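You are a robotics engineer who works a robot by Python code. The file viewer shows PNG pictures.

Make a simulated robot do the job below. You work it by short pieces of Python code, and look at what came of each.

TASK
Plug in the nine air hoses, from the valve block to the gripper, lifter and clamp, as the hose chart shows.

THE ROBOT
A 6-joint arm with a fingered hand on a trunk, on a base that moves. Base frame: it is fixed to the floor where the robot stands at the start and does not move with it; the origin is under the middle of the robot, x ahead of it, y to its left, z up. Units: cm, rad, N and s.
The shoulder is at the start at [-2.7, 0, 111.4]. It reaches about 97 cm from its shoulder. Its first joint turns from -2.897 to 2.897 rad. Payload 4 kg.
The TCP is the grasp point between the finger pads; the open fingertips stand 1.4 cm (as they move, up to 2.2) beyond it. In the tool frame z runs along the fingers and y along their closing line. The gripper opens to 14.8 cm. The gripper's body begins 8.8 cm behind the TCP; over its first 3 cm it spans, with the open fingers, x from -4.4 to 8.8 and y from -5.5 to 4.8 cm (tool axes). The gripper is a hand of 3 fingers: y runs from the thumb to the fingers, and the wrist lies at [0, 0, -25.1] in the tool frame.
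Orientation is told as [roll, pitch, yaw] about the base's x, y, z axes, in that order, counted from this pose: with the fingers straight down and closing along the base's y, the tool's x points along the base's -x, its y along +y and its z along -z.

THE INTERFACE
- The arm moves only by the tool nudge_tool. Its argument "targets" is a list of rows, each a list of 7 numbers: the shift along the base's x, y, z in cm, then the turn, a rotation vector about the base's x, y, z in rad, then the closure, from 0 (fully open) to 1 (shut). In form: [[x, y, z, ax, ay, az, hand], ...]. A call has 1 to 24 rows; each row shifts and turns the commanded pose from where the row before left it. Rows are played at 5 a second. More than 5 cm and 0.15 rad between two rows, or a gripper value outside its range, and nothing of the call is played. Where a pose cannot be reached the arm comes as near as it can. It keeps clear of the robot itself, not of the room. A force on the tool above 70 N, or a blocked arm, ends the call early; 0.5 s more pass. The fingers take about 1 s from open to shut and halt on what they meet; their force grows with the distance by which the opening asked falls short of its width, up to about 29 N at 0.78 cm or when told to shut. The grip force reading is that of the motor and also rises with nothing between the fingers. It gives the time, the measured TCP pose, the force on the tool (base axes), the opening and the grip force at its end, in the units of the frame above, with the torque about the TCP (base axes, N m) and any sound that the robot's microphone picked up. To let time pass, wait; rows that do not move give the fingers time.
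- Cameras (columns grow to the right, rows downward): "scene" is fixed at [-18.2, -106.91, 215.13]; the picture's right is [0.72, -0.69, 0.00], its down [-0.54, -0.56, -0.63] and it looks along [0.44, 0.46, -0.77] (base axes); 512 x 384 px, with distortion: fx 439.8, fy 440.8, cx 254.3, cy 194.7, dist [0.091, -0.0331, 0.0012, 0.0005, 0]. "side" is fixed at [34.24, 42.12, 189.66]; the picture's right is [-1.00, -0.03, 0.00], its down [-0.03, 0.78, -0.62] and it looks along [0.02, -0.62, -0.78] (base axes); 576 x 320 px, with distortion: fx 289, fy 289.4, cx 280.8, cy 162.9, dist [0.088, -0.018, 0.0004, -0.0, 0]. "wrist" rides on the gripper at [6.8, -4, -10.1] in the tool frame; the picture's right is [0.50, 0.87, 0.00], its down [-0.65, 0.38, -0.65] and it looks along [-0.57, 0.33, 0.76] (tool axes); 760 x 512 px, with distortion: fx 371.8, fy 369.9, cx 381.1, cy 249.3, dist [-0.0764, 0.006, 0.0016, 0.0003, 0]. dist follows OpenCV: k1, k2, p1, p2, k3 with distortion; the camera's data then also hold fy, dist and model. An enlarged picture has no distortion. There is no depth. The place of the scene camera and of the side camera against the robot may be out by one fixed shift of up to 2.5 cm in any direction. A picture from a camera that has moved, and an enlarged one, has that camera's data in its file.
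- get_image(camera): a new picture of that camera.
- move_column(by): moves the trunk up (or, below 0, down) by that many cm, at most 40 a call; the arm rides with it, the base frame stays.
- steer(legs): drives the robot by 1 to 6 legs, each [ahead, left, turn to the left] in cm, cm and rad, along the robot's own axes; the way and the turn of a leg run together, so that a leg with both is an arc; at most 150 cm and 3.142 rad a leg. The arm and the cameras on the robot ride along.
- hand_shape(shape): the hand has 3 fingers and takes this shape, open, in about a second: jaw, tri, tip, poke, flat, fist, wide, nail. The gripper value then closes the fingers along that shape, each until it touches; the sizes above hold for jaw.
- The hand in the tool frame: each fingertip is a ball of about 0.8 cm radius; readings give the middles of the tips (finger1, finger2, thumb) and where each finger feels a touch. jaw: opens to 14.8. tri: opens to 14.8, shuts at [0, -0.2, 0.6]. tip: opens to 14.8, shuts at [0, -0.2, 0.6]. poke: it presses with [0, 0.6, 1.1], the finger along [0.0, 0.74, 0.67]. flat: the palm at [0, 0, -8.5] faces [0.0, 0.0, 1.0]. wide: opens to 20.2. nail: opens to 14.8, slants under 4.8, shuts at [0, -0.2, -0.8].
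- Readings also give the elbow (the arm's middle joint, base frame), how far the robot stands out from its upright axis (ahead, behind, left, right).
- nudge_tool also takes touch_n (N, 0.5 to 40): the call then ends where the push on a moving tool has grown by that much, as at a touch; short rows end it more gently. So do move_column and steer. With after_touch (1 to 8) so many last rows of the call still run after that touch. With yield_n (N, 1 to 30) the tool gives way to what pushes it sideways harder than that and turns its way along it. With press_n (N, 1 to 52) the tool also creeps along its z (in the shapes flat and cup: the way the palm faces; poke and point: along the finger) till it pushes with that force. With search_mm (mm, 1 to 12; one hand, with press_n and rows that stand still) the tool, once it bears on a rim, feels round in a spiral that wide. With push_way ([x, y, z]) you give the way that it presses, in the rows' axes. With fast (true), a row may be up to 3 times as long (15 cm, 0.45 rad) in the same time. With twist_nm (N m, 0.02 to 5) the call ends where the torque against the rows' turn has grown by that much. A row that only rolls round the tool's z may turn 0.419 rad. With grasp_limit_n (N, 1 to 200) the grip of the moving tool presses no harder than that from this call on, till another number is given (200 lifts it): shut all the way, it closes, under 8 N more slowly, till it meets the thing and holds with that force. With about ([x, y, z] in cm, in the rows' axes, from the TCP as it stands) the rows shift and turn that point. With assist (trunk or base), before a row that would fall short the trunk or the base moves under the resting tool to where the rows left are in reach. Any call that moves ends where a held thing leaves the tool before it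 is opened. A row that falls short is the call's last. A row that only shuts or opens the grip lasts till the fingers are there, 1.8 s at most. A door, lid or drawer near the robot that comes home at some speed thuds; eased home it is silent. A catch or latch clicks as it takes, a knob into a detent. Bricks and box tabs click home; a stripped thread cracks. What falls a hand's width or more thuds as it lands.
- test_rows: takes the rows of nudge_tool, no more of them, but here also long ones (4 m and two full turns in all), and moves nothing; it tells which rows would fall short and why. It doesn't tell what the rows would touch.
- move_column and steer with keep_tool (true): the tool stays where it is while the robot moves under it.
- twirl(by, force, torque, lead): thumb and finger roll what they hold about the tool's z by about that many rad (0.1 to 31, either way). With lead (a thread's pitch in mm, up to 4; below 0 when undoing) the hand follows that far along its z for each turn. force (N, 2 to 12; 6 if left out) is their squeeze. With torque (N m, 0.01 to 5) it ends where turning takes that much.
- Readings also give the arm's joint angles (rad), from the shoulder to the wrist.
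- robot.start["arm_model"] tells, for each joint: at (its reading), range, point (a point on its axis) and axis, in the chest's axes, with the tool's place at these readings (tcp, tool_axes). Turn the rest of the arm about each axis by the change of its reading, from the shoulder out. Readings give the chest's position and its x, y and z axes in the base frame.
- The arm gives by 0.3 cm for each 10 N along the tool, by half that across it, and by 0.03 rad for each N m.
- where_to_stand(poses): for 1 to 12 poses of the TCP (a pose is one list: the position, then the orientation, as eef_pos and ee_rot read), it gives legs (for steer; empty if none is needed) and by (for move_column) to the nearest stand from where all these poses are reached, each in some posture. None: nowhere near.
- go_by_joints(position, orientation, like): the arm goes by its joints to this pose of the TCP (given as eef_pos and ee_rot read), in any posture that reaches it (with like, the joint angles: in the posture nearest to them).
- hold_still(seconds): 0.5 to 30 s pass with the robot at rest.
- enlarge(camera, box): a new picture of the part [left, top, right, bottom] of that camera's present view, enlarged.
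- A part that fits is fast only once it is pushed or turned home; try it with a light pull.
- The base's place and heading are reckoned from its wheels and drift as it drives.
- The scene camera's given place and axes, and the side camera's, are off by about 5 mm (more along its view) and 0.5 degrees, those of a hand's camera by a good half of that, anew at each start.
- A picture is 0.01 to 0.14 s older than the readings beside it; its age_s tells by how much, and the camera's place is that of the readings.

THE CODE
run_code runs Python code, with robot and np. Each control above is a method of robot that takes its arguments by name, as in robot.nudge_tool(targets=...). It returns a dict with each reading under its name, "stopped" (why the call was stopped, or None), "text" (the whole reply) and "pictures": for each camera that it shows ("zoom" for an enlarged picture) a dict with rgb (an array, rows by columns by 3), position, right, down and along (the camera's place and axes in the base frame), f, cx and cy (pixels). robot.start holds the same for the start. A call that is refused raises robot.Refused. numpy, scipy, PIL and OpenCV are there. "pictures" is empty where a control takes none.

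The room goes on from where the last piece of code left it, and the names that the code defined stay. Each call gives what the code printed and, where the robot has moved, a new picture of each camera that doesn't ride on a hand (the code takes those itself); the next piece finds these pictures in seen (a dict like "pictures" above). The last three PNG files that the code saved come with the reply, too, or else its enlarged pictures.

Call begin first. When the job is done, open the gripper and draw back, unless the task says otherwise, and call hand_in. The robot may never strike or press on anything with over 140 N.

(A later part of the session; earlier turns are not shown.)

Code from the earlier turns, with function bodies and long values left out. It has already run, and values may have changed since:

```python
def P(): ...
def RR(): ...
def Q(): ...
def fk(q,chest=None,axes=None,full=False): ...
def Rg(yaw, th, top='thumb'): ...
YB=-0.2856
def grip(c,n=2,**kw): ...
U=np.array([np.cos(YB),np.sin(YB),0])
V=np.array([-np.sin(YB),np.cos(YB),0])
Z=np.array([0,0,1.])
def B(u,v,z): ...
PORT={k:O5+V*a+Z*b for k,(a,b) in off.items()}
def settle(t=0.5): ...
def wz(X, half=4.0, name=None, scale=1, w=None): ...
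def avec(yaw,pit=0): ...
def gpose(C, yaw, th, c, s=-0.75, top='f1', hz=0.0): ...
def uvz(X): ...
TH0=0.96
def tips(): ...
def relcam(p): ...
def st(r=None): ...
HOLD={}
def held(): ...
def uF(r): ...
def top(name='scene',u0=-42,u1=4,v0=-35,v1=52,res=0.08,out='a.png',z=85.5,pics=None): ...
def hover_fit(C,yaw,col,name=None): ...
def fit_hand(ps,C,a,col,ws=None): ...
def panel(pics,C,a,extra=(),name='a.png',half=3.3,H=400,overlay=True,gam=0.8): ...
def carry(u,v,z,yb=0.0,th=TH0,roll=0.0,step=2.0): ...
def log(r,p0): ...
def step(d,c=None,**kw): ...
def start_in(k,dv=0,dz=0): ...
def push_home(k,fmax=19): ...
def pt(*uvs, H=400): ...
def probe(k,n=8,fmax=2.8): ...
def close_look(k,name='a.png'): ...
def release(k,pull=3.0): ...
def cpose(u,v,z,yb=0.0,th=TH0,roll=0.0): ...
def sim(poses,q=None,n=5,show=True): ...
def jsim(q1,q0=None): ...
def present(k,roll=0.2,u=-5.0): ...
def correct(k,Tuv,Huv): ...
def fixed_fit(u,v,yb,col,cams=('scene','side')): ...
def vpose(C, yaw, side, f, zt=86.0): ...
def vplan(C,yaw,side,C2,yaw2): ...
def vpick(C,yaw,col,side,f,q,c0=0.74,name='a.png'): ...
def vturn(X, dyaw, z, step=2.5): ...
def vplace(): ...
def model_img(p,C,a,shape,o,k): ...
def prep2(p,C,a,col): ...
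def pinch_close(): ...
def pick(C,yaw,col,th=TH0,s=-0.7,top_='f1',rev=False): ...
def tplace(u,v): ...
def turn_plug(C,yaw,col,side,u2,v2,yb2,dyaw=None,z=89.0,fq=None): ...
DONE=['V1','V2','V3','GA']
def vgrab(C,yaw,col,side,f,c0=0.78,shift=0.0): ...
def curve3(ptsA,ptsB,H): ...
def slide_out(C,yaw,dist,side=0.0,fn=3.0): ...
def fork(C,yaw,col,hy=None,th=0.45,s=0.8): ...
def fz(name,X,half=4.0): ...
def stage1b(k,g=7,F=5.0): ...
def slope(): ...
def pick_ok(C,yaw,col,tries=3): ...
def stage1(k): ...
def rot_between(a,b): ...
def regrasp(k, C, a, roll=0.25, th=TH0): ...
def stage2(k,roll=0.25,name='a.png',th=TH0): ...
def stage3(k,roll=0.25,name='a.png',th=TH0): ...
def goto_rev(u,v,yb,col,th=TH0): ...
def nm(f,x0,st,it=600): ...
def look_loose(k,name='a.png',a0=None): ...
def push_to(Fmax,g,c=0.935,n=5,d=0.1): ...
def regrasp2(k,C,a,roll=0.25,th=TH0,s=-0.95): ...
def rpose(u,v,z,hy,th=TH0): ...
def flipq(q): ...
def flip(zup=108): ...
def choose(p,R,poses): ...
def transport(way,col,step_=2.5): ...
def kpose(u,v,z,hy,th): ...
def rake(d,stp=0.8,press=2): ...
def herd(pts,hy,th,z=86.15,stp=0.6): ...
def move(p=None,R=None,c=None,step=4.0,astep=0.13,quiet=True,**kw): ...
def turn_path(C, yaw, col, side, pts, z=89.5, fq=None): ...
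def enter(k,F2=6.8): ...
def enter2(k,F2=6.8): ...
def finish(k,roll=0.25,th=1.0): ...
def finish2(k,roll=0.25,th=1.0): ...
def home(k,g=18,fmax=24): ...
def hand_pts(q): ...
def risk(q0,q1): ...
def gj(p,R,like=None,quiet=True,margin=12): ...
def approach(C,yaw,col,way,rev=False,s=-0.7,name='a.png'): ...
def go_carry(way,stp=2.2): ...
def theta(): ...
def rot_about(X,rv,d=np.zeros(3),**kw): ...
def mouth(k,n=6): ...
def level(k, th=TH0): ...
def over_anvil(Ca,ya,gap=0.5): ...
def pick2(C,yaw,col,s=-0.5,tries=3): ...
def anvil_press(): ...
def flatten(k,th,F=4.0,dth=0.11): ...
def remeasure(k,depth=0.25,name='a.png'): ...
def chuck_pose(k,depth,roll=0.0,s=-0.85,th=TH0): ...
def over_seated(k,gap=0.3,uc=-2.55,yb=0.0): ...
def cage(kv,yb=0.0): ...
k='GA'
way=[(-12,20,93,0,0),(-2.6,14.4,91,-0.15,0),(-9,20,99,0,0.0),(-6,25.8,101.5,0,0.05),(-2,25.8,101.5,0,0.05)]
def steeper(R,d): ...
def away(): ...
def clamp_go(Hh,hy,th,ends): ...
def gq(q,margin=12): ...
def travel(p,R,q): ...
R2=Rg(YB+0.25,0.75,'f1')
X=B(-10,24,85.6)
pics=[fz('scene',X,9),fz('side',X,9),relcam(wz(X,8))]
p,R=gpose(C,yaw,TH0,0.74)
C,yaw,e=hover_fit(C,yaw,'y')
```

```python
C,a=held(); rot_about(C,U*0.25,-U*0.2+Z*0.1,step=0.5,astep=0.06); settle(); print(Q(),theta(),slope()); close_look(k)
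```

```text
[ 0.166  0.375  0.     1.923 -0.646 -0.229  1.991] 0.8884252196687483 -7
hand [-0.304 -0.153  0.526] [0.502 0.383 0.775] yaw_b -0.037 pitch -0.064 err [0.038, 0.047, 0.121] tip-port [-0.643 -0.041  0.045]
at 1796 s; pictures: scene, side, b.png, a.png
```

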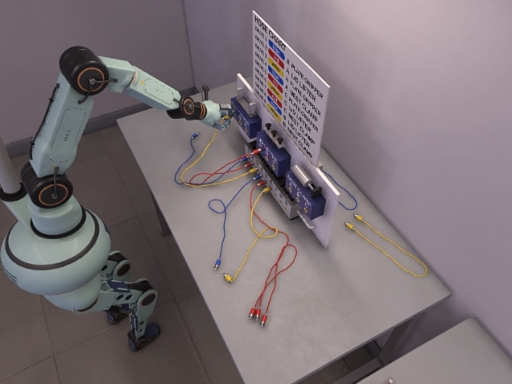

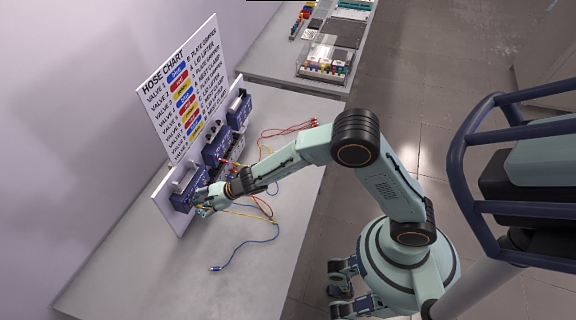

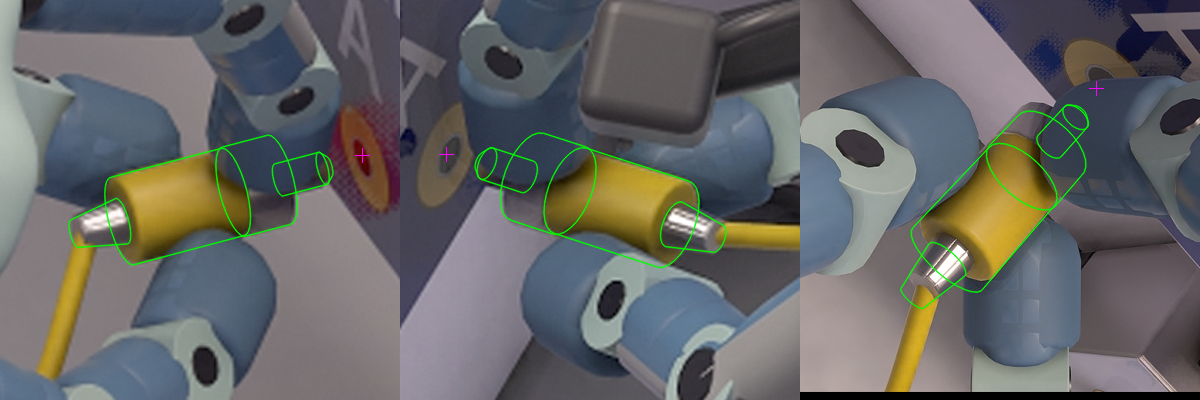

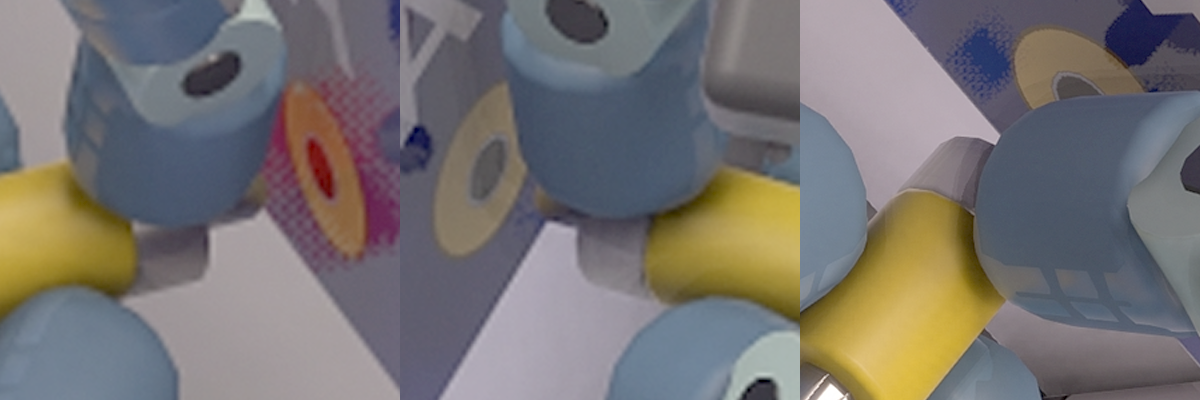

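```python
def seat(k,F=3.3):
    settle(); p0=P().copy(); HOLD['p0']=p0
    for i in range(8):
        r=step(U*0.15-Z*0.01)
        if uF(r)[0]<-F: break
    log(r,p0); print([None if t is None else uvz(P()+RR()@np.array(t))-uvz(PORT[k]) for t in (r.get('touch') or [])],slope()); close_look(k)
    C,a=held(); d=uvz(C+a*2.31)-uvz(PORT[k]); return d
correct(k,[(265,183),(538,190)],[(321,169),(487,169)]); d=seat(k)
```

```text
tip-hole [-0.604  0.055  0.014] [0.02, 0.02] [0.01, 0.01] hole-port [-0.02  -0.026 -0.051] fit [-0.643 -0.041  0.045]
 d [ 0.802 -0.062 -0.01 ] F [-5.2  0.7  0.2] gf 8.2 w 1.7 TTT  
[array([-1.265, -0.096,  0.611]), array([-2.286, -0.537, -0.092]), array([-2.255,  0.881,  0.145])] -8
hand [-0.238 -0.542  0.248] [0.462 0.322 0.826] yaw_b 0.020 pitch -0.135 err [0.042, 0.046, 0.068] tip-port [ 0.057  0.227 -0.075]
at 1803 s; pictures: scene, side, b.png, a.png
```

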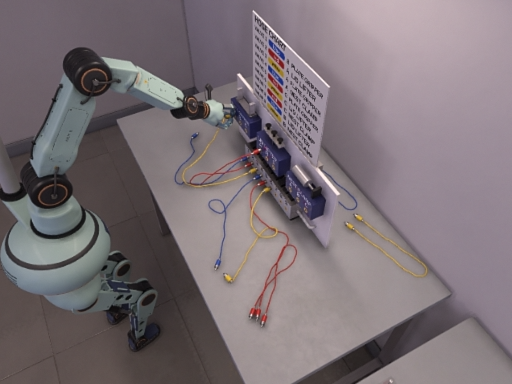

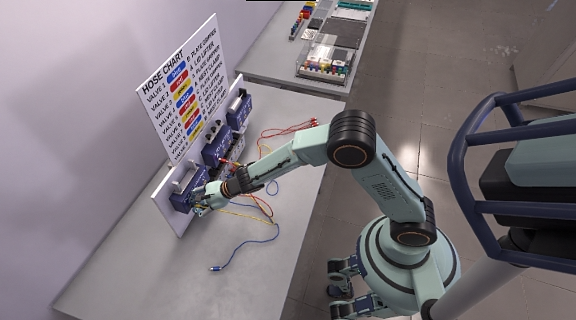

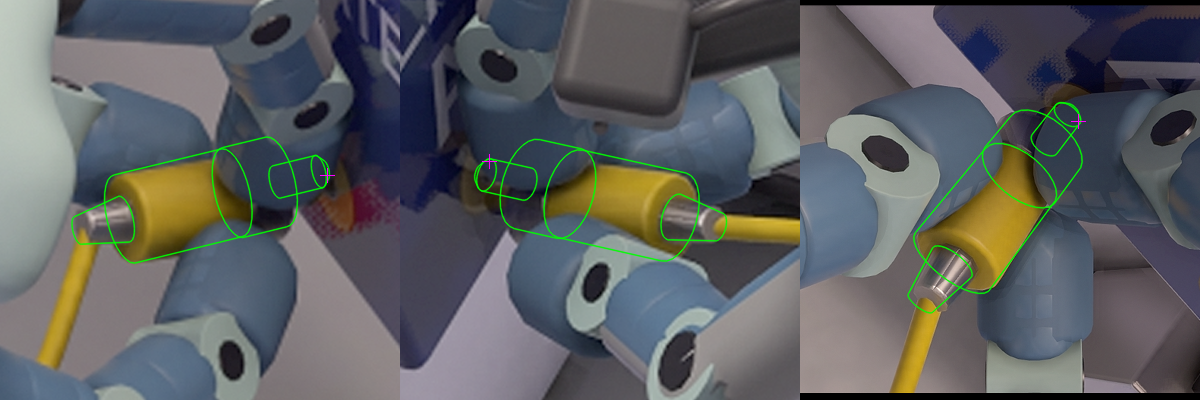

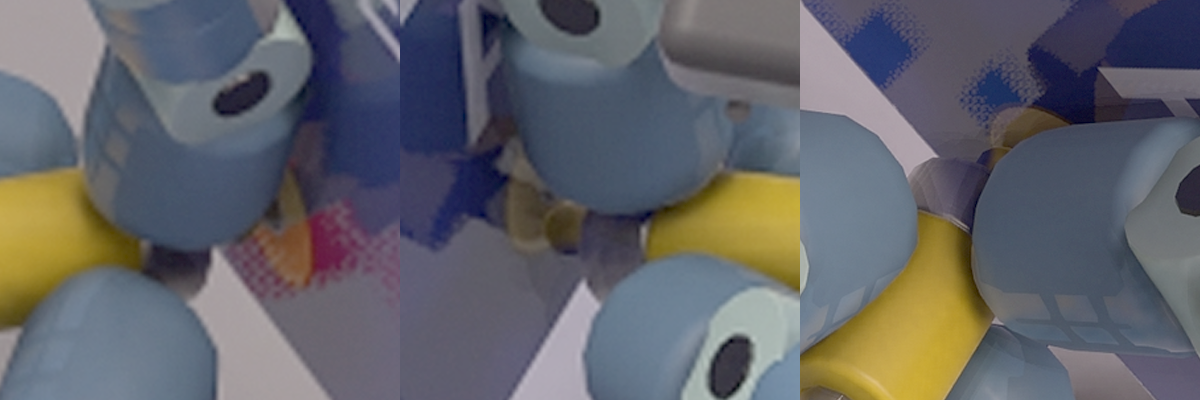

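```python
r=step(-U*0.55); C,a=held(); T=C+a*2.31
rot_about(T,-V*0.2-Z*0.02,-V*0.25+Z*0.25,step=0.4,astep=0.06); settle(); print(Q(),theta(),slope()); close_look(k)
```

```text
[ 0.15   0.424  0.     2.009 -0.171 -0.517  1.508] 1.0773426292748867 -16
hand [-0.147 -0.381  0.319] [0.504 0.24  0.83 ] yaw_b 0.084 pitch 0.082 err [0.026, 0.022, 0.1] tip-port [-0.054  0.348  0.021]
at 1806 s; pictures: scene, side, b.png, a.png
```

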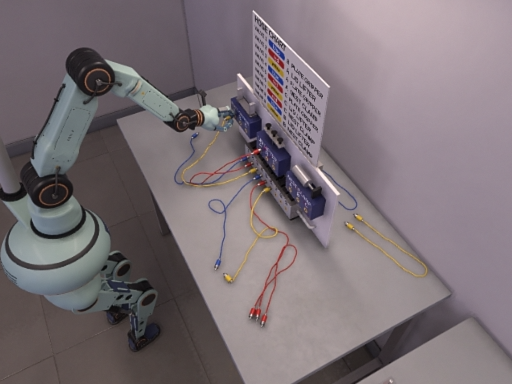

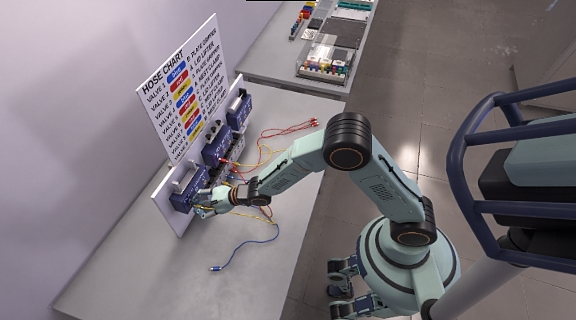

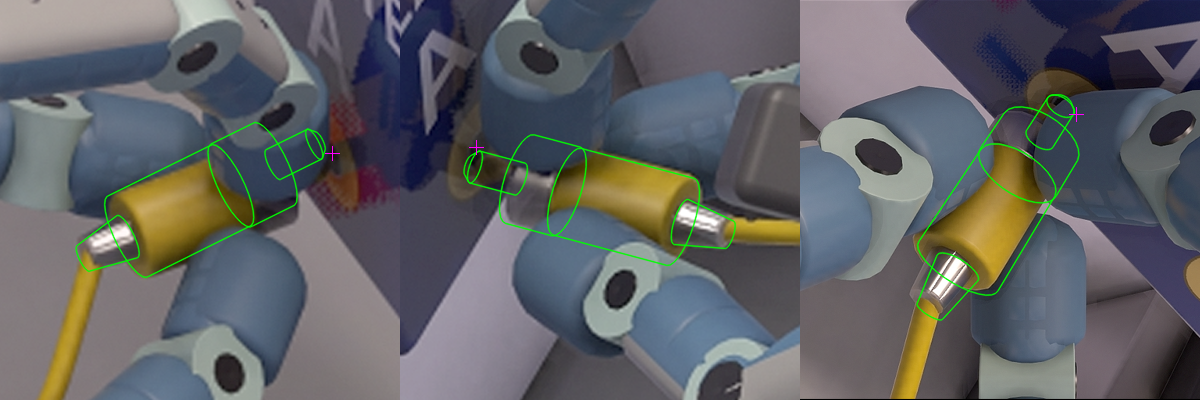

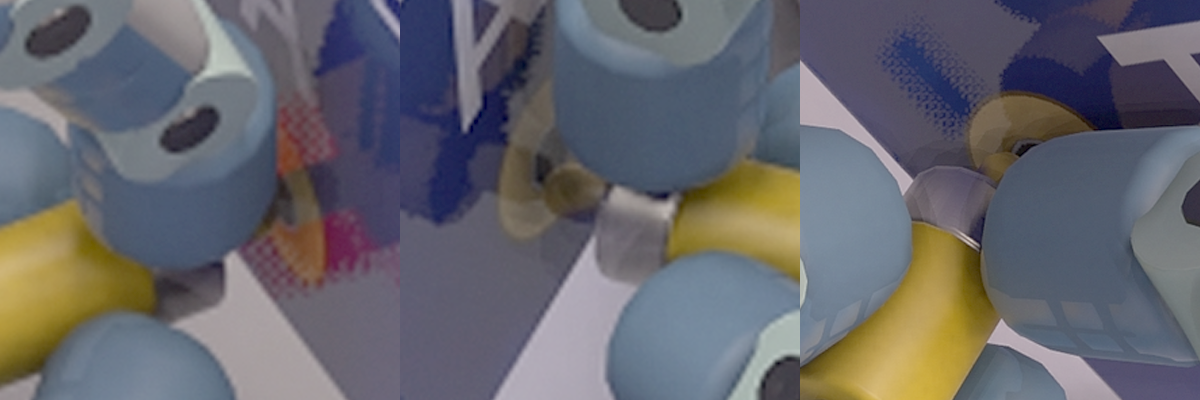

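```python
st(); r=step(-U*0.45); C,a=held(); T=C+a*2.31
rot_about(T,-Z*0.05-U*0.08,-V*0.25,step=0.4,astep=0.06); settle(); st(); print(Q(),theta(),slope()); close_look(k)
```

```text
pos=[63.68, -8.12, 101.7] F=[-0.18, 0.04, -0.25] w=1.47 gf=3.8 tips=[[0.99, 0.55, 0.44], [-1.13, 0.72, 0.51], [-0.07, -1.53, 0.49]] touch=[[0.46, 0.05, 0.86], [-0.64, 0.25, 0.48], [-0.12, -1.2, 0.52]]
pos=[63.06, -8.17, 101.74] F=[-0.04, 0.24, -0.1] w=1.35 gf=5.6 tips=[[0.99, 0.36, 0.38], [-1.02, 0.57, 0.55], [-0.06, -1.36, 0.57]] touch=[[0.53, 0.1, 0.7], [-0.68, 0.22, 0.42], [-0.16, -1.09, 0.52]]
[ 0.11   0.41   0.     2.026  0.061 -0.499  1.271] 1.0639695163271778 -16
hand [-0.148 -0.375  0.355] [0.519 0.225 0.825] yaw_b 0.067 pitch 0.090 err [0.02, 0.037, 0.066] tip-port [-0.585  0.047  0.034]
at 1808 s; pictures: scene, side, b.png, a.png
```

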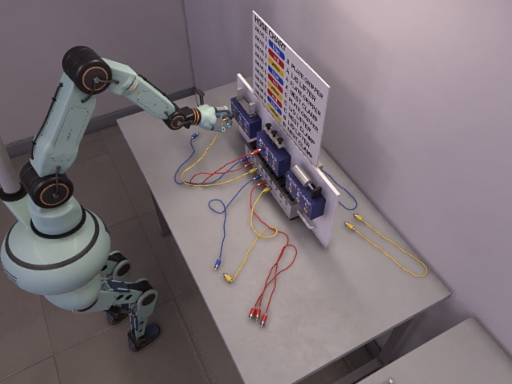

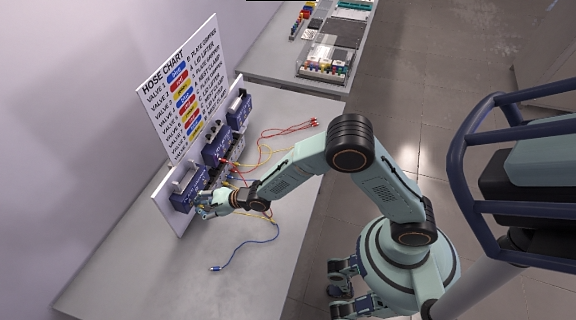

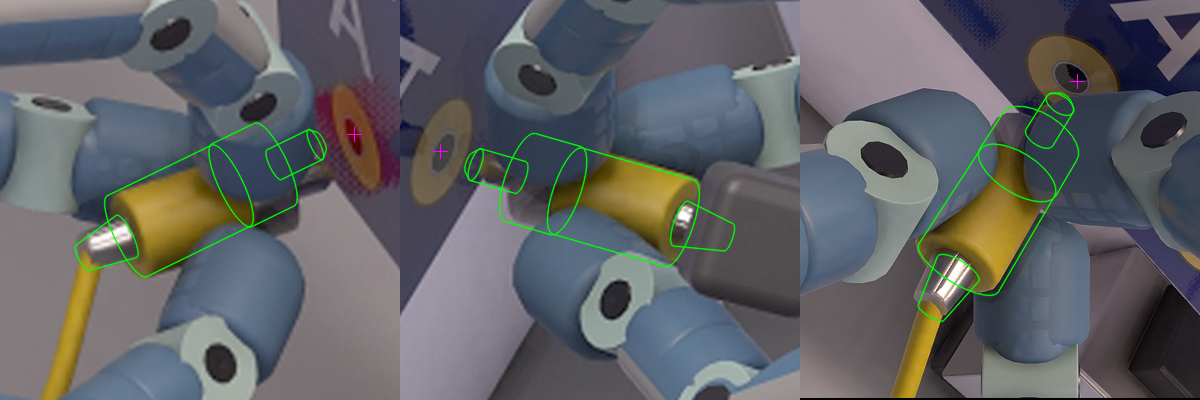

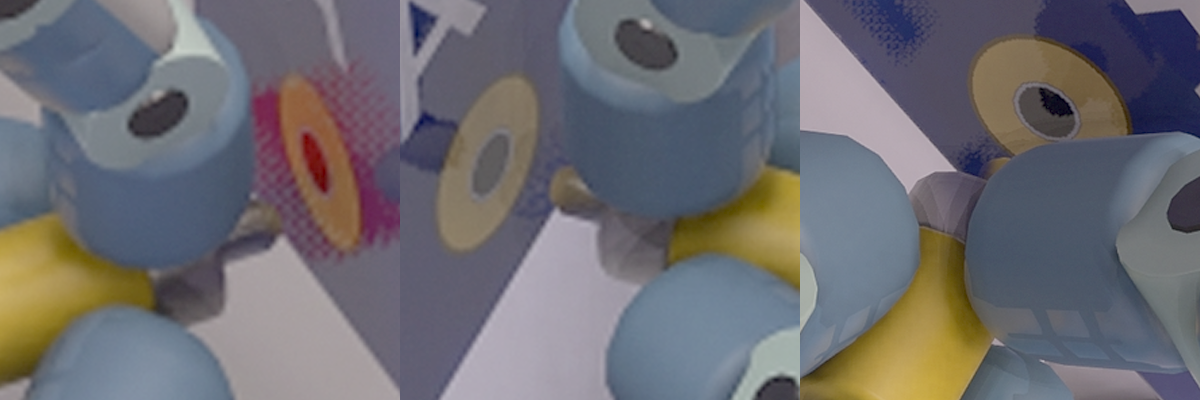

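```python
correct(k,[(277,217),(553,184)],[(317,163),(489,162)]); d=seat(k,2.2)
```

```text
tip-hole [-0.538 -0.149 -0.375] [0.01, 0.01] [0.01, 0.01] hole-port [-0.005 -0.035 -0.052] fit [-0.585  0.047  0.034]
 d [ 0.647 -0.067  0.24 ] F [-2.2 -0.1 -0.1] gf 7.6 w 1.42 TTT  
[array([-1.26 , -0.232,  0.816]), array([-2.031, -0.801,  0.125]), array([-2.059,  0.625,  0.161])] 0
hand [-0.198 -0.432  0.163] [0.555 0.257 0.792] yaw_b 0.044 pitch 0.143 err [0.027, 0.059, 0.103] tip-port [0.101 0.036 0.773]
at 1813 s; pictures: scene, side, b.png, a.png
```

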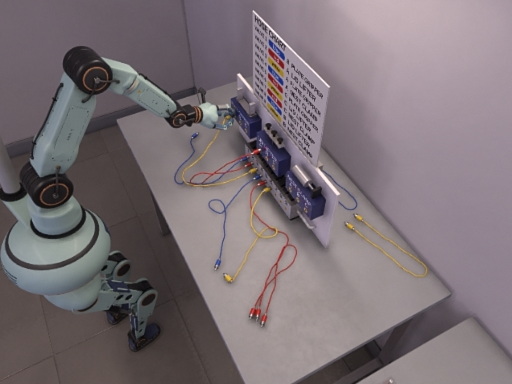

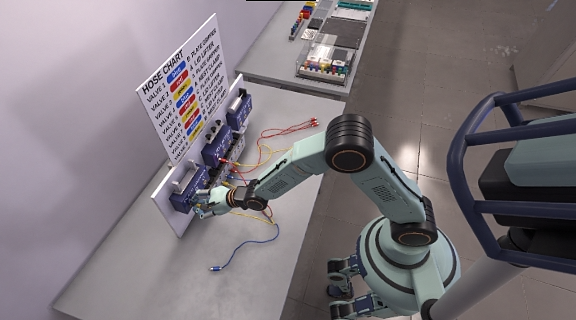

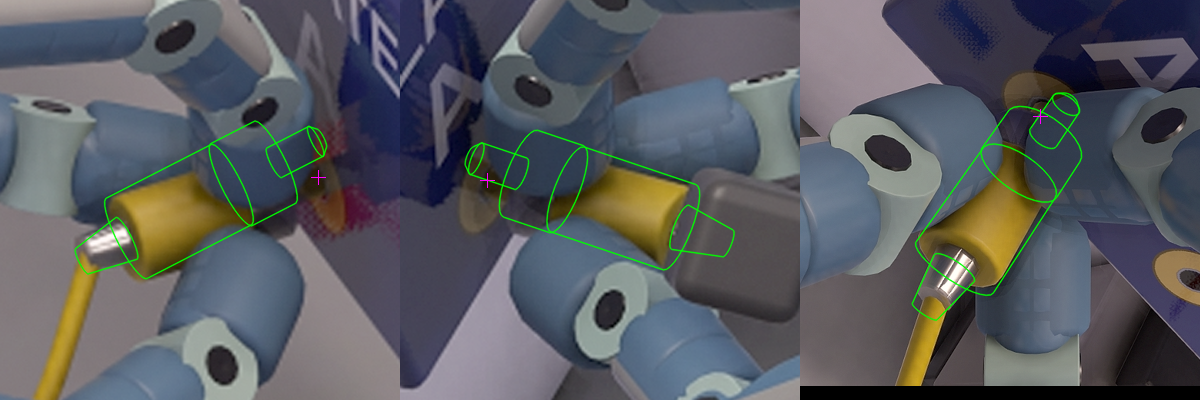

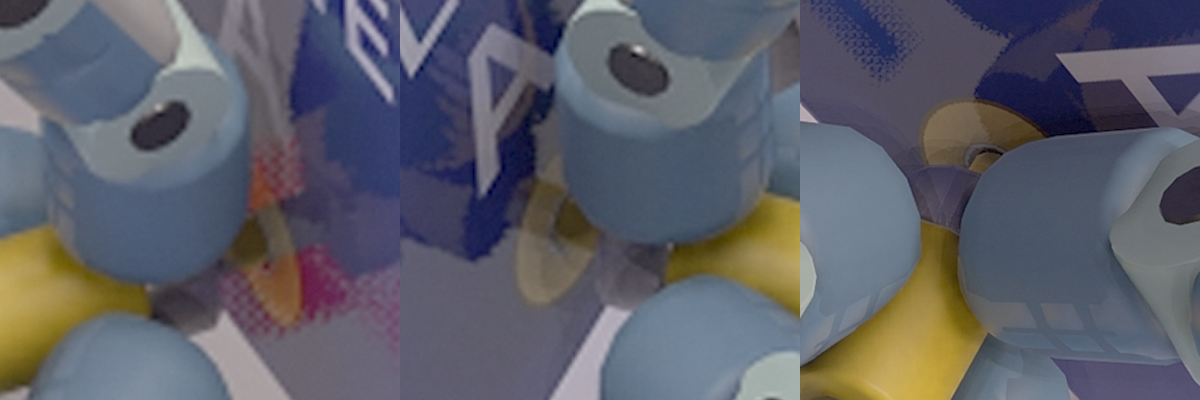

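```python
p0=HOLD['p0']
r=step(U*0.1-Z*0.2); log(r,p0)
def deepen(k,F=10.5):
    p0=HOLD['p0']; r=step(U*0.1,1.0,grasp_limit_n=12); log(r,p0)
    for i in range(7):
        Fv=uF(r); r=step(U*0.15+np.clip(Fv[1]*0.03,-.05,.05)*V,1.0,grasp_limit_n=14); log(r,p0)
        if uF(r)[0]<-F or 'heard' in r or r['gripper_width']<1.1 or uvz(tips()[0])[0]>-0.95: break
    print([None if t is None else uvz(P()+RR()@np.array(t))-uvz(PORT[k]) for t in (r.get('touch') or [])],uvz(tips()[0]),slope()); remeasure(k,0.5)
if flatten(k,1.3): deepen(k)
```

```text
d [ 0.672 -0.049  0.18 ] F [-2.7 -0.3  2.3] gf 8.3 w 1.49 TTT  
th 1.17 1 d [ 0.755 -0.045 -0.12 ] F [-3.8 -0.1 -0.1] gf 7.9 w 1.49 TTT  
th 1.28 5 d [ 0.655  0.009 -0.12 ] F [-3.5 -0.5 -1.5] gf 8.1 w 1.48 TTT  
 d [ 0.683 -0.014 -0.1  ] F [-2.9 -0.6 -1.2] gf 11.8 w 1.5 TTT  
 d [ 0.687 -0.096 -0.21 ] F [-4.6  0.  -0.7] gf 14.1 w 1.47 TTT  
 d [ 0.856 -0.244 -0.23 ] F [-6.5  0.8 -0.8] gf 13.5 w 1.4 TTT  
 d [ 0.898 -0.242 -0.23 ] F [-7.9  0.1 -0.2] gf 13.8 w 1.47 TTT  
 d [ 0.989 -0.131 -0.17 ] F [-9.5 -0.5 -1.2] gf 13.6 w 1.48 TTT  
 d [ 1.032 -0.097 -0.18 ] F [-10.2  -0.3  -0.2] gf 13.9 w 1.47 TTT  
 d [ 1.349 -0.18  -0.11 ] F [-9.7 -1.2 -0.3] gf 13.8 w 1.45 TTT  snap
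[array([-0.866, -0.208,  0.576]), array([-1.199, -0.849, -0.242]), array([-1.264,  0.557, -0.155])] [ -0.965  25.41  102.646] -6
hand [-0.161 -0.462  0.032] [0.393 0.336 0.856] yaw_b -0.081 pitch 0.216 err [0.017, 0.03, 0.082] tip-port [ 0.725 -0.334  0.646]
at 1823 s; pictures: scene, side, b.png, a.png
```

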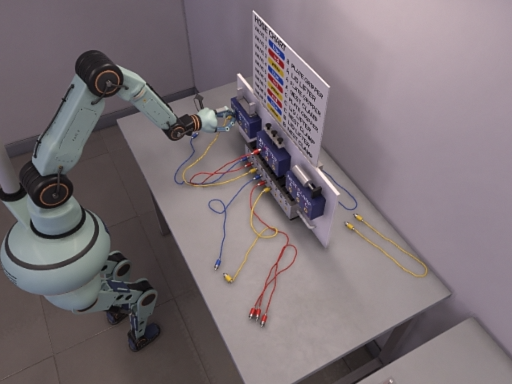

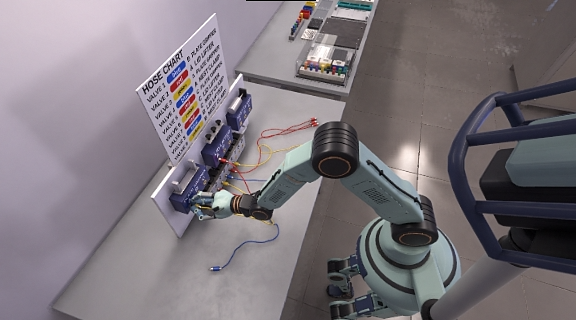

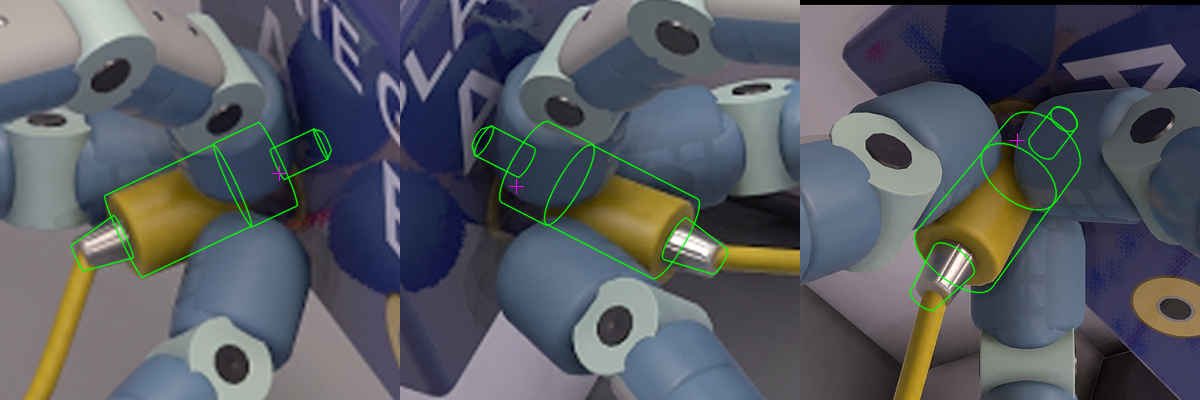

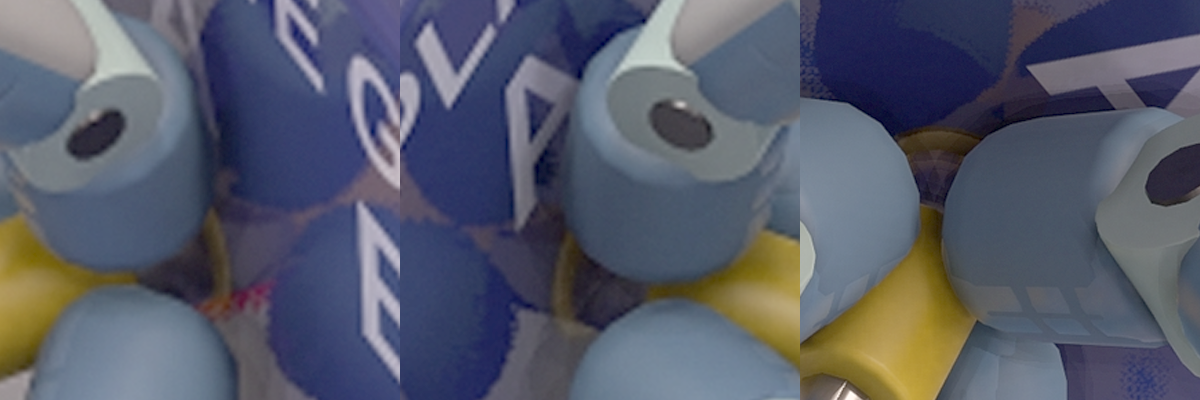

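```python
release(k); DONE.append(k); away(); top('scene',-42,6,-10,55,0.07,'a.png'); top('side',-42,6,-10,55,0.07,'b.png')
```

```text
pull test d [ 1.193  0.024 -0.15 ] F [ 4.7 -0.4  1.1] gf 13.2 w 1.28 TTT  
 d [-0.189 -0.172  0.26 ] F [-0.8  1.  -0.3] gf 0.0 w 2.73   
 d [-2.604  0.084  4.14 ] F [-0.4 -0.5  0.3] gf 0.1 w 2.98
at 1837 s; pictures: scene, side, c.png, a.png, b.png
```

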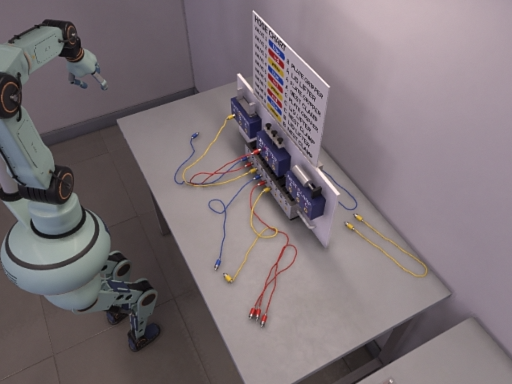

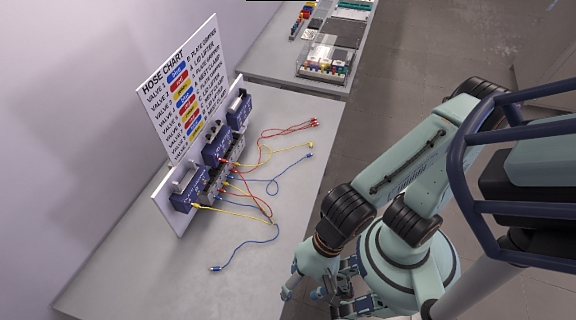

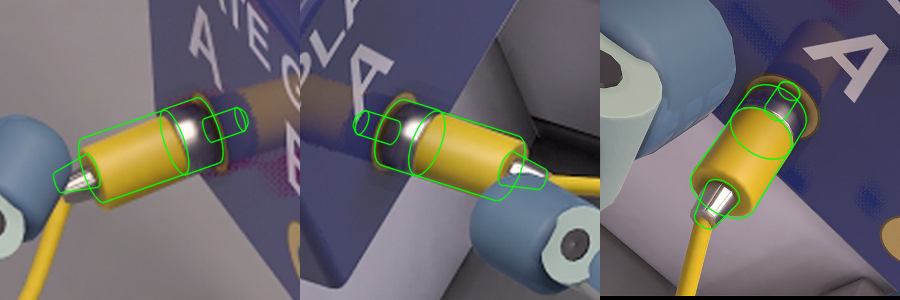

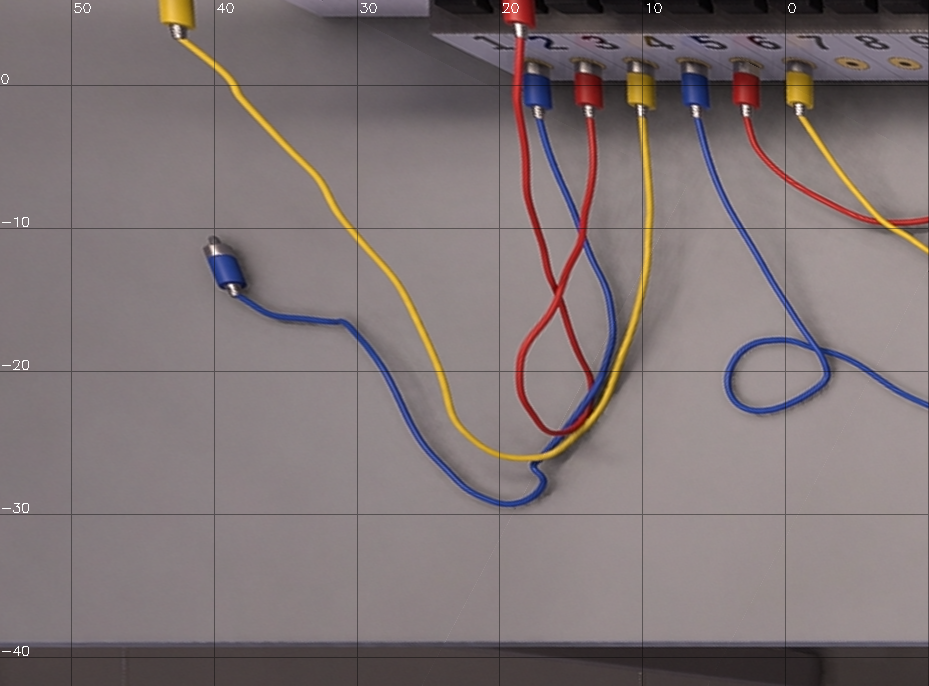

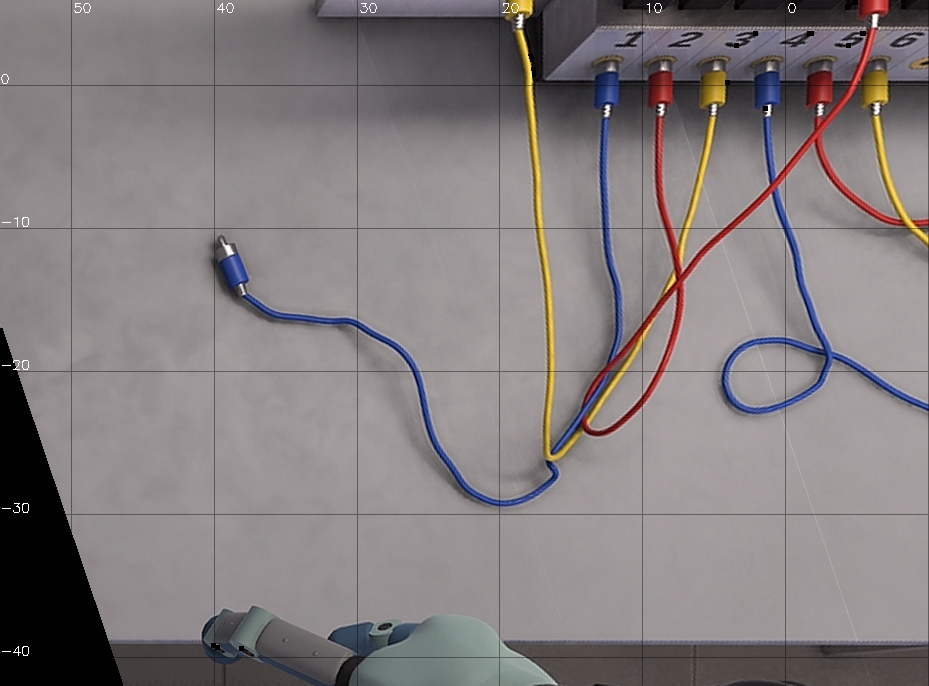

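```python
C,yaw=fixed_fit(-12.7,39.3,0.42,'b'); k='GB'
way=[(-14,35,96,0.3,0),(-15,24,99,0.1,0),(-13,15.5,97.5,0,0),(-2.6,14.4,91,0,0),(-8,17,99,0,0.1),(-6,21,101.5,0,0.2),(-2,21,101.5,0,0.25)]
C,yaw=approach(C,yaw,'b',way,s=-1.0)
if pick2(C,yaw,'b',s=-1.0) and go_carry(way[:3]):
    if cage('V1',0.0):
        if go_carry(way[4:6]): present(k,roll=0.25); print(slope())
```

```text
fixed fit [-12.72   38.888  85.63 ] yaw_b 0.38 err 0.17
[-0.142  0.665  0.     2.156  0.069 -0.782  1.008] [ 0.229  0.37   0.     1.997 -0.31  -0.363  1.607] err 0.000 roll travel 0.63 min|q5| 0.36
plug uvz [-12.593  38.863  85.63 ] yaw_b 0.38 err 0.041
[-0.145  0.522  0.     2.279  0.073 -0.764  1.002]
plug uvz [-12.641  38.809  85.63 ] yaw_b 0.38 err 0.045
touch at tips z [88.692 86.03  86.037] [None, None, [-0.52, -2.21, 1.53]]
pos=[56.96, 7.4, 86.66] F=[-0.14, 0.6, 4.69] w=1.95 gf=3.9 tips=[[0.98, 0.63, 0.26], [-1.18, 0.9, 0.39], [0.03, -1.49, 0.39]] touch=[None, [-1.01, 0.31, 0.48], [-0.34, -1.35, 0.82]]
[87.47  85.962 85.853]
pos=[56.83, 7.12, 88.41] F=[0.07, -0.12, 0.02] w=1.87 gf=3.2 tips=[[1.1, 0.64, 0.38], [-1.26, 0.74, 0.45], [0.08, -1.6, 0.4]] touch=[None, [-1.12, 0.07, 0.59], [-0.4, -1.07, 0.61]]
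slope 20
[ 0.4  1.  -0.7] 2.4 19 | [-0.2  0.3 -0.1] 3.2 13 | [-0.   1.5 -0.2] 2.8 16 | 
hand [-0.345 -0.264  1.503] [0.464 0.202 0.863] yaw_b 0.061 pitch -0.085 err [0.29, 0.173, 0.165] tip-port None
off [ 0.59  0.22 -0.12] dyaw -0.06 slope 19
 d [ 0.053 -0.036 -1.16 ] F [-0.9  0.9  1.8] gf 3.2 w 1.82 -TT  
[90.364 90.208] 13
 d [ 0.008 -0.06  -1.14 ] F [-0.9  0.5  2.2] gf 1.7 w 1.76 -TT  
   side tips z [90.38 90.11] slope 4
 d [ 0.098 -0.012 -1.33 ] F [-0.6  1.3  2.4] gf 0.8 w 1.68 -TT  
   side tips z [90.1  89.92] slope -4
 d [ 0.084 -0.037 -1.35 ] F [-0.8  1.4  3.4] gf 0.9 w 1.69 TTT  
   side tips z [90.  89.9] slope -9
 d [ 0.036  0.053 -1.52 ] F [-1.5  0.6  5.1] gf 1.6 w 1.76 TTT  
   side tips z [89.83 89.73] slope -21
 d [ 0.163  0.049 -1.33 ] F [0.7 0.6 1.1] gf 5.9 w 1.65 TTT  
-24
pos=[55.38, -17.05, 94.86] F=[0.15, -0.34, -0.18] w=1.71 gf=5.4 tips=[[1.12, 0.71, 0.38], [-1.25, 0.74, 0.49], [-0.05, -1.57, 0.48]] touch=[[0.56, 0.42, 0.75], [-0.91, 0.32, 0.34], [-0.08, -1.04, 0.36]]
-23
hand [ 0.132 -0.036  0.919] [0.554 0.297 0.777] yaw_b -0.041 pitch 0.067 err [0.011, 0.049, 0.059] tip-port None
[-0.6 -0.4 -0.4] 5.4 -27 | [-0.2  0.6  1. ] 5.9 -20 | 
hand [0.101 0.061 1.047] [0.524 0.284 0.803] yaw_b 0.010 pitch 0.031 err [0.025, 0.071, 0.046] tip-port [-2.661 -0.062 -0.165]
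pos=[61.14, -12.0, 102.22] F=[0.04, -0.21, 0.28] w=1.64 gf=5.9 tips=[[1.19, 0.7, 0.49], [-1.21, 0.83, 0.51], [-0.05, -1.57, 0.48]] touch=[[0.56, 0.38, 0.91], [-0.94, 0.29, 0.34], [-0.09, -0.95, 0.39]]
[ 0.216  0.36   0.     2.012 -0.278 -0.335  1.59 ]
hand [0.047 0.074 1.088] [0.555 0.327 0.765] yaw_b -0.038 pitch 0.057 err [0.017, 0.111, 0.07] tip-port [-0.536  0.133  0.246]
-16
at 1881 s; pictures: scene, side, c.png, b.png, a.png
```

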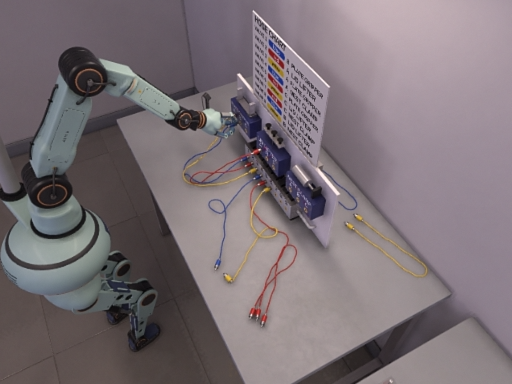

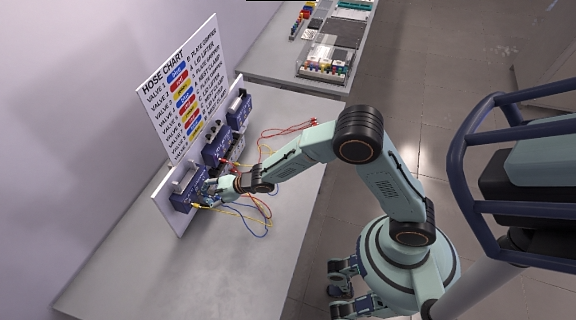

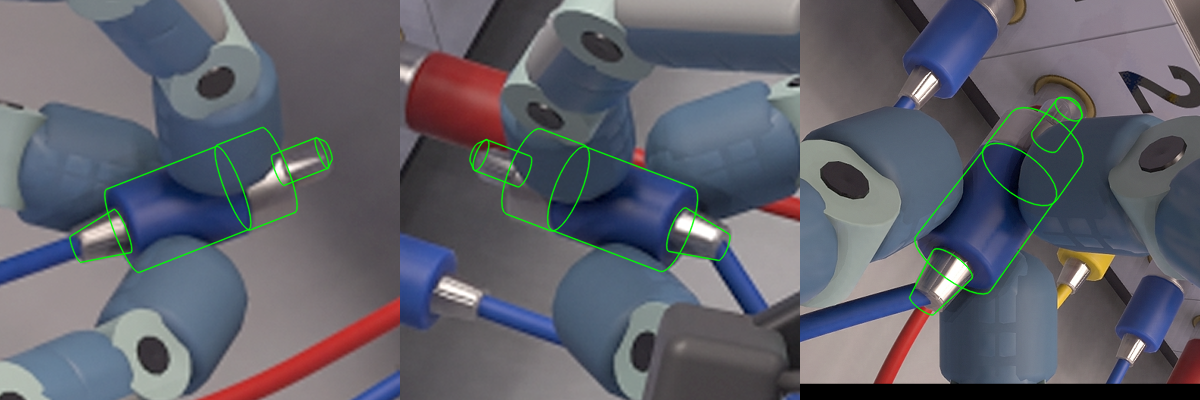

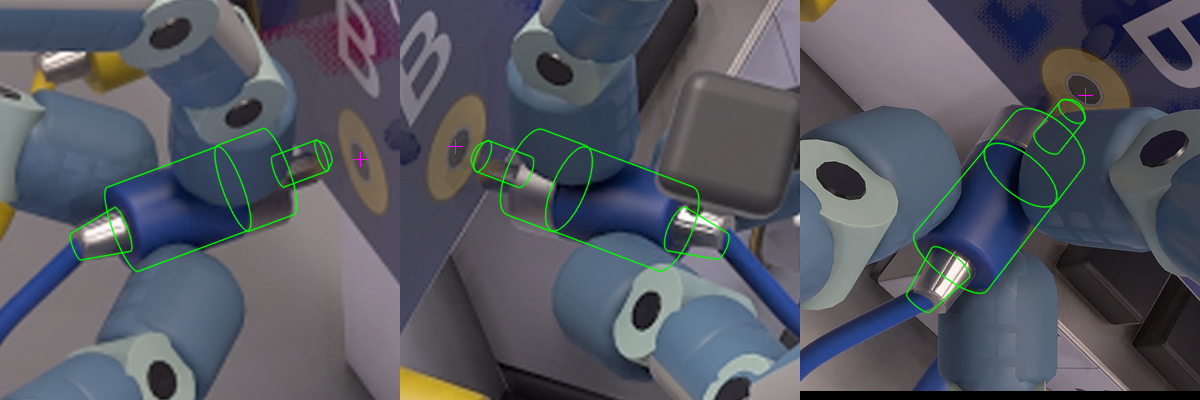

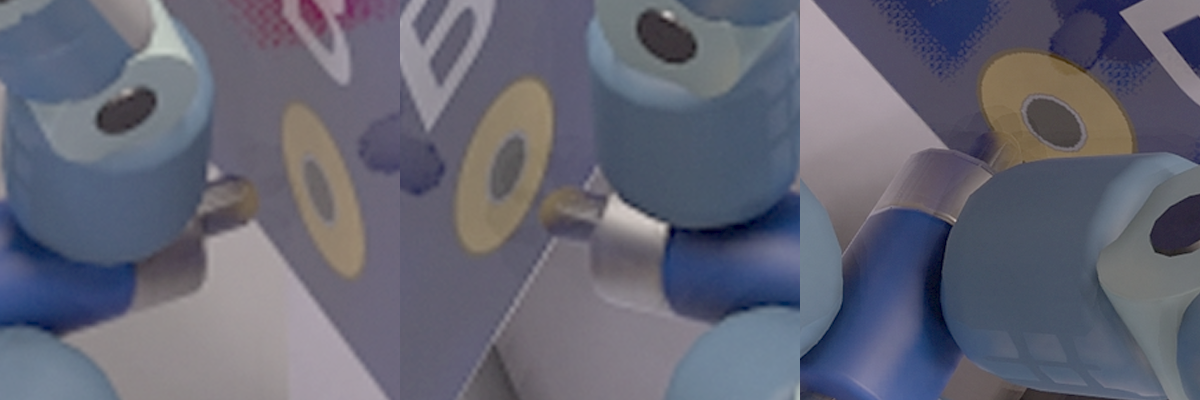

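```python
correct(k,[(255,194),(544,205)],[(321,191),(505,166)]); d=seat(k,2.2)
```

```text
tip-hole [-0.596  0.282 -0.009] [0.01, 0.01] [0.01, 0.01] hole-port [ 0.003 -0.025 -0.066] fit [-0.536  0.133  0.246]
 d [ 0.643 -0.089  0.01 ] F [-3.  -0.4  0.1] gf 8.4 w 1.72 TTT  
[array([-1.439, -0.179,  0.724]), array([-2.803, -0.681, -0.236]), array([-2.872,  0.756,  0.19 ])] -19
hand [ 0.075 -0.05   0.878] [0.536 0.327 0.779] yaw_b -0.041 pitch 0.034 err [0.015, 0.126, 0.069] tip-port [ 0.238 -0.126  0.273]
at 1886 s; pictures: scene, side, b.png, a.png
```

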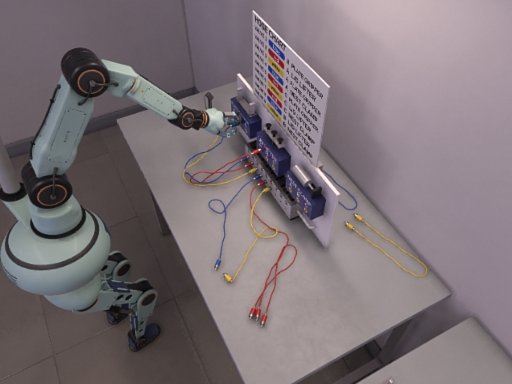

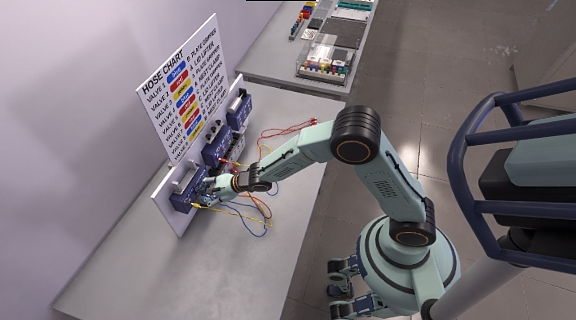

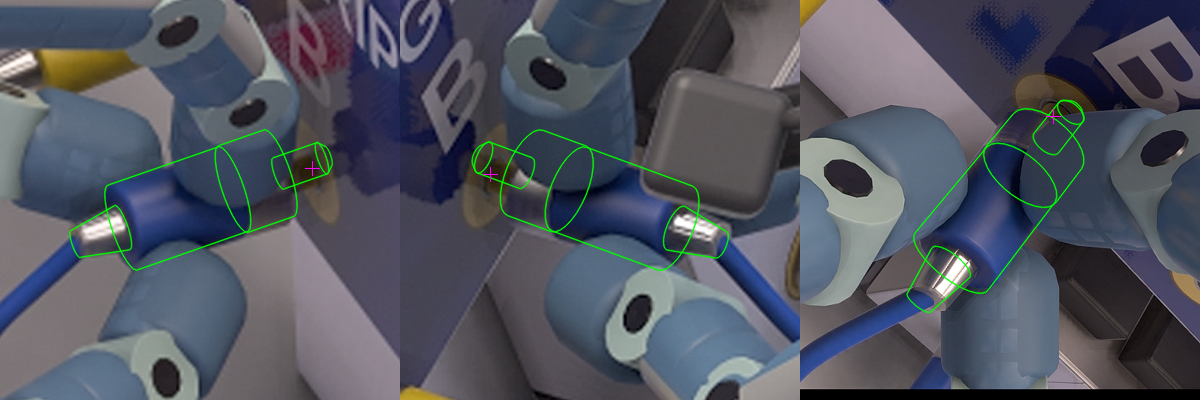

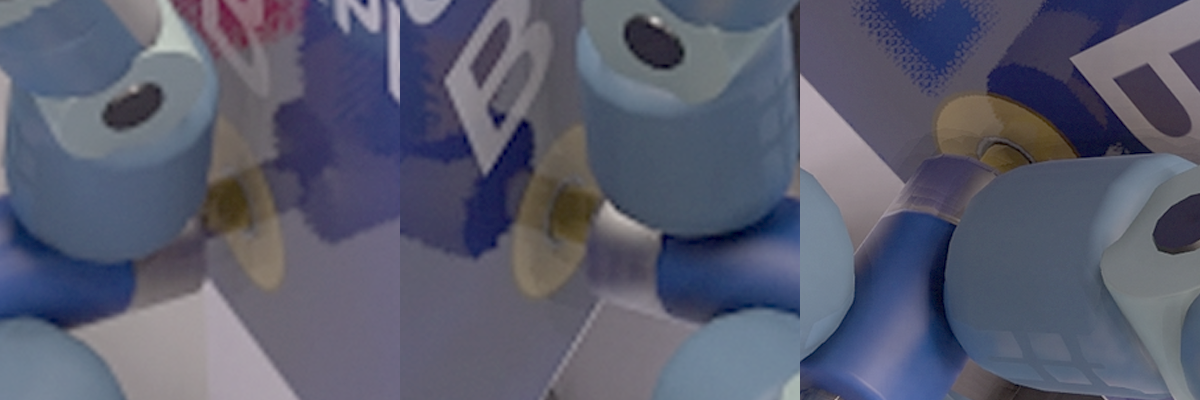

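```python
def drive_home(k,th=1.2,fmax=19):
    p0=HOLD['p0']
    if not flatten(k,th): return False
    r=step(U*0.1,1.0,grasp_limit_n=12); log(r,p0); snap='heard' in r
    for i in range(12):
        Fv=uF(r); r=step(U*0.16+np.clip(Fv[1]*0.03,-.05,.05)*V,1.0,grasp_limit_n=16); log(r,p0); snap|=('snap' in str(r.get('heard','')))
        if uF(r)[0]<-(11 if snap else fmax) or r['gripper_width']<1.0 or uvz(tips()[0])[0]>-0.85 or r['stopped']: break
    if snap: release(k); DONE.append(k)
    else:
        Cs=PORT[k]-U*1.41; pics=[fz('scene',Cs,4.2),fz('side',Cs,4.2),relcam(wz(Cs,3.2))]; panel(pics,Cs,U,name='a.png',gam=0.7); print(uvz(tips()[0]))
    return snap
ok=drive_home(k); print(ok)
if ok: away(); top('scene',-42,6,-55,55,0.1,'a.png')
```

```text
th 1.06 -24 d [0.571 0.046 0.25 ] F [-1.7 -0.5 -0.6] gf 6.2 w 1.69 TTT  
th 1.16 -27 d [ 0.44  -0.004  0.01 ] F [-2.5 -0.9 -0.9] gf 8.1 w 1.59 TTT  
th 1.20 -17 d [ 0.558 -0.052 -0.07 ] F [-3.3 -0.5 -0.6] gf 8.5 w 1.63 TTT  
 d [ 0.535 -0.111 -0.04 ] F [-5.1 -0.  -0.9] gf 11.4 w 1.74 TTT  
 d [ 0.847 -0.038 -0.05 ] F [-5.8  0.3 -0.2] gf 15.8 w 1.66 TTT  
 d [ 0.643  0.016 -0.03 ] F [-7.3 -0.6 -0.4] gf 15.7 w 1.78 TTT  
 d [ 0.807  0.023 -0.06 ] F [-9.6 -1.3  0.3] gf 15.9 w 1.79 TTT  
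 d [ 0.928 -0.066  0.09 ] F [-11.2  -1.   -0.3] gf 16.2 w 1.82 TTT  
 d [ 0.972 -0.073 -0.03 ] F [-10.6  -0.5  -1. ] gf 15.9 w 1.82 TTT  
 d [ 1.137 -0.17  -0.07 ] F [-11.3   0.4  -1.6] gf 15.7 w 1.81 TTT  snap
pull test d [ 1.031  0.08  -0.03 ] F [ 4.7 -0.3 -2.5] gf 15.8 w 1.71 TTT  
 d [-0.142 -0.084  0.52 ] F [-0.7 -0.2 -0.5] gf 0.1 w 2.57   
 d [-2.68  -0.011  4.58 ] F [ 0.6  0.3 -0.7] gf 0.1 w 2.97   
True
SHORT [-21.113  20.637 114.27 ] [-24.     20.911 115.   ] t: 1908.7 | eef_pos: [44.38, -7.48, 114.27] | ee_rot: [0.317, 0.866, -2.882] | force: [-0.1, -0.5, 0.7] | moment: [-0.03, 0.01, -0.01] | gripper_width: 5.73 | finger_force: 0.1 | shape: tip | fingertips: [[3.09, 1.78
at 1911 s; pictures: scene, side, c.png, a.png
```

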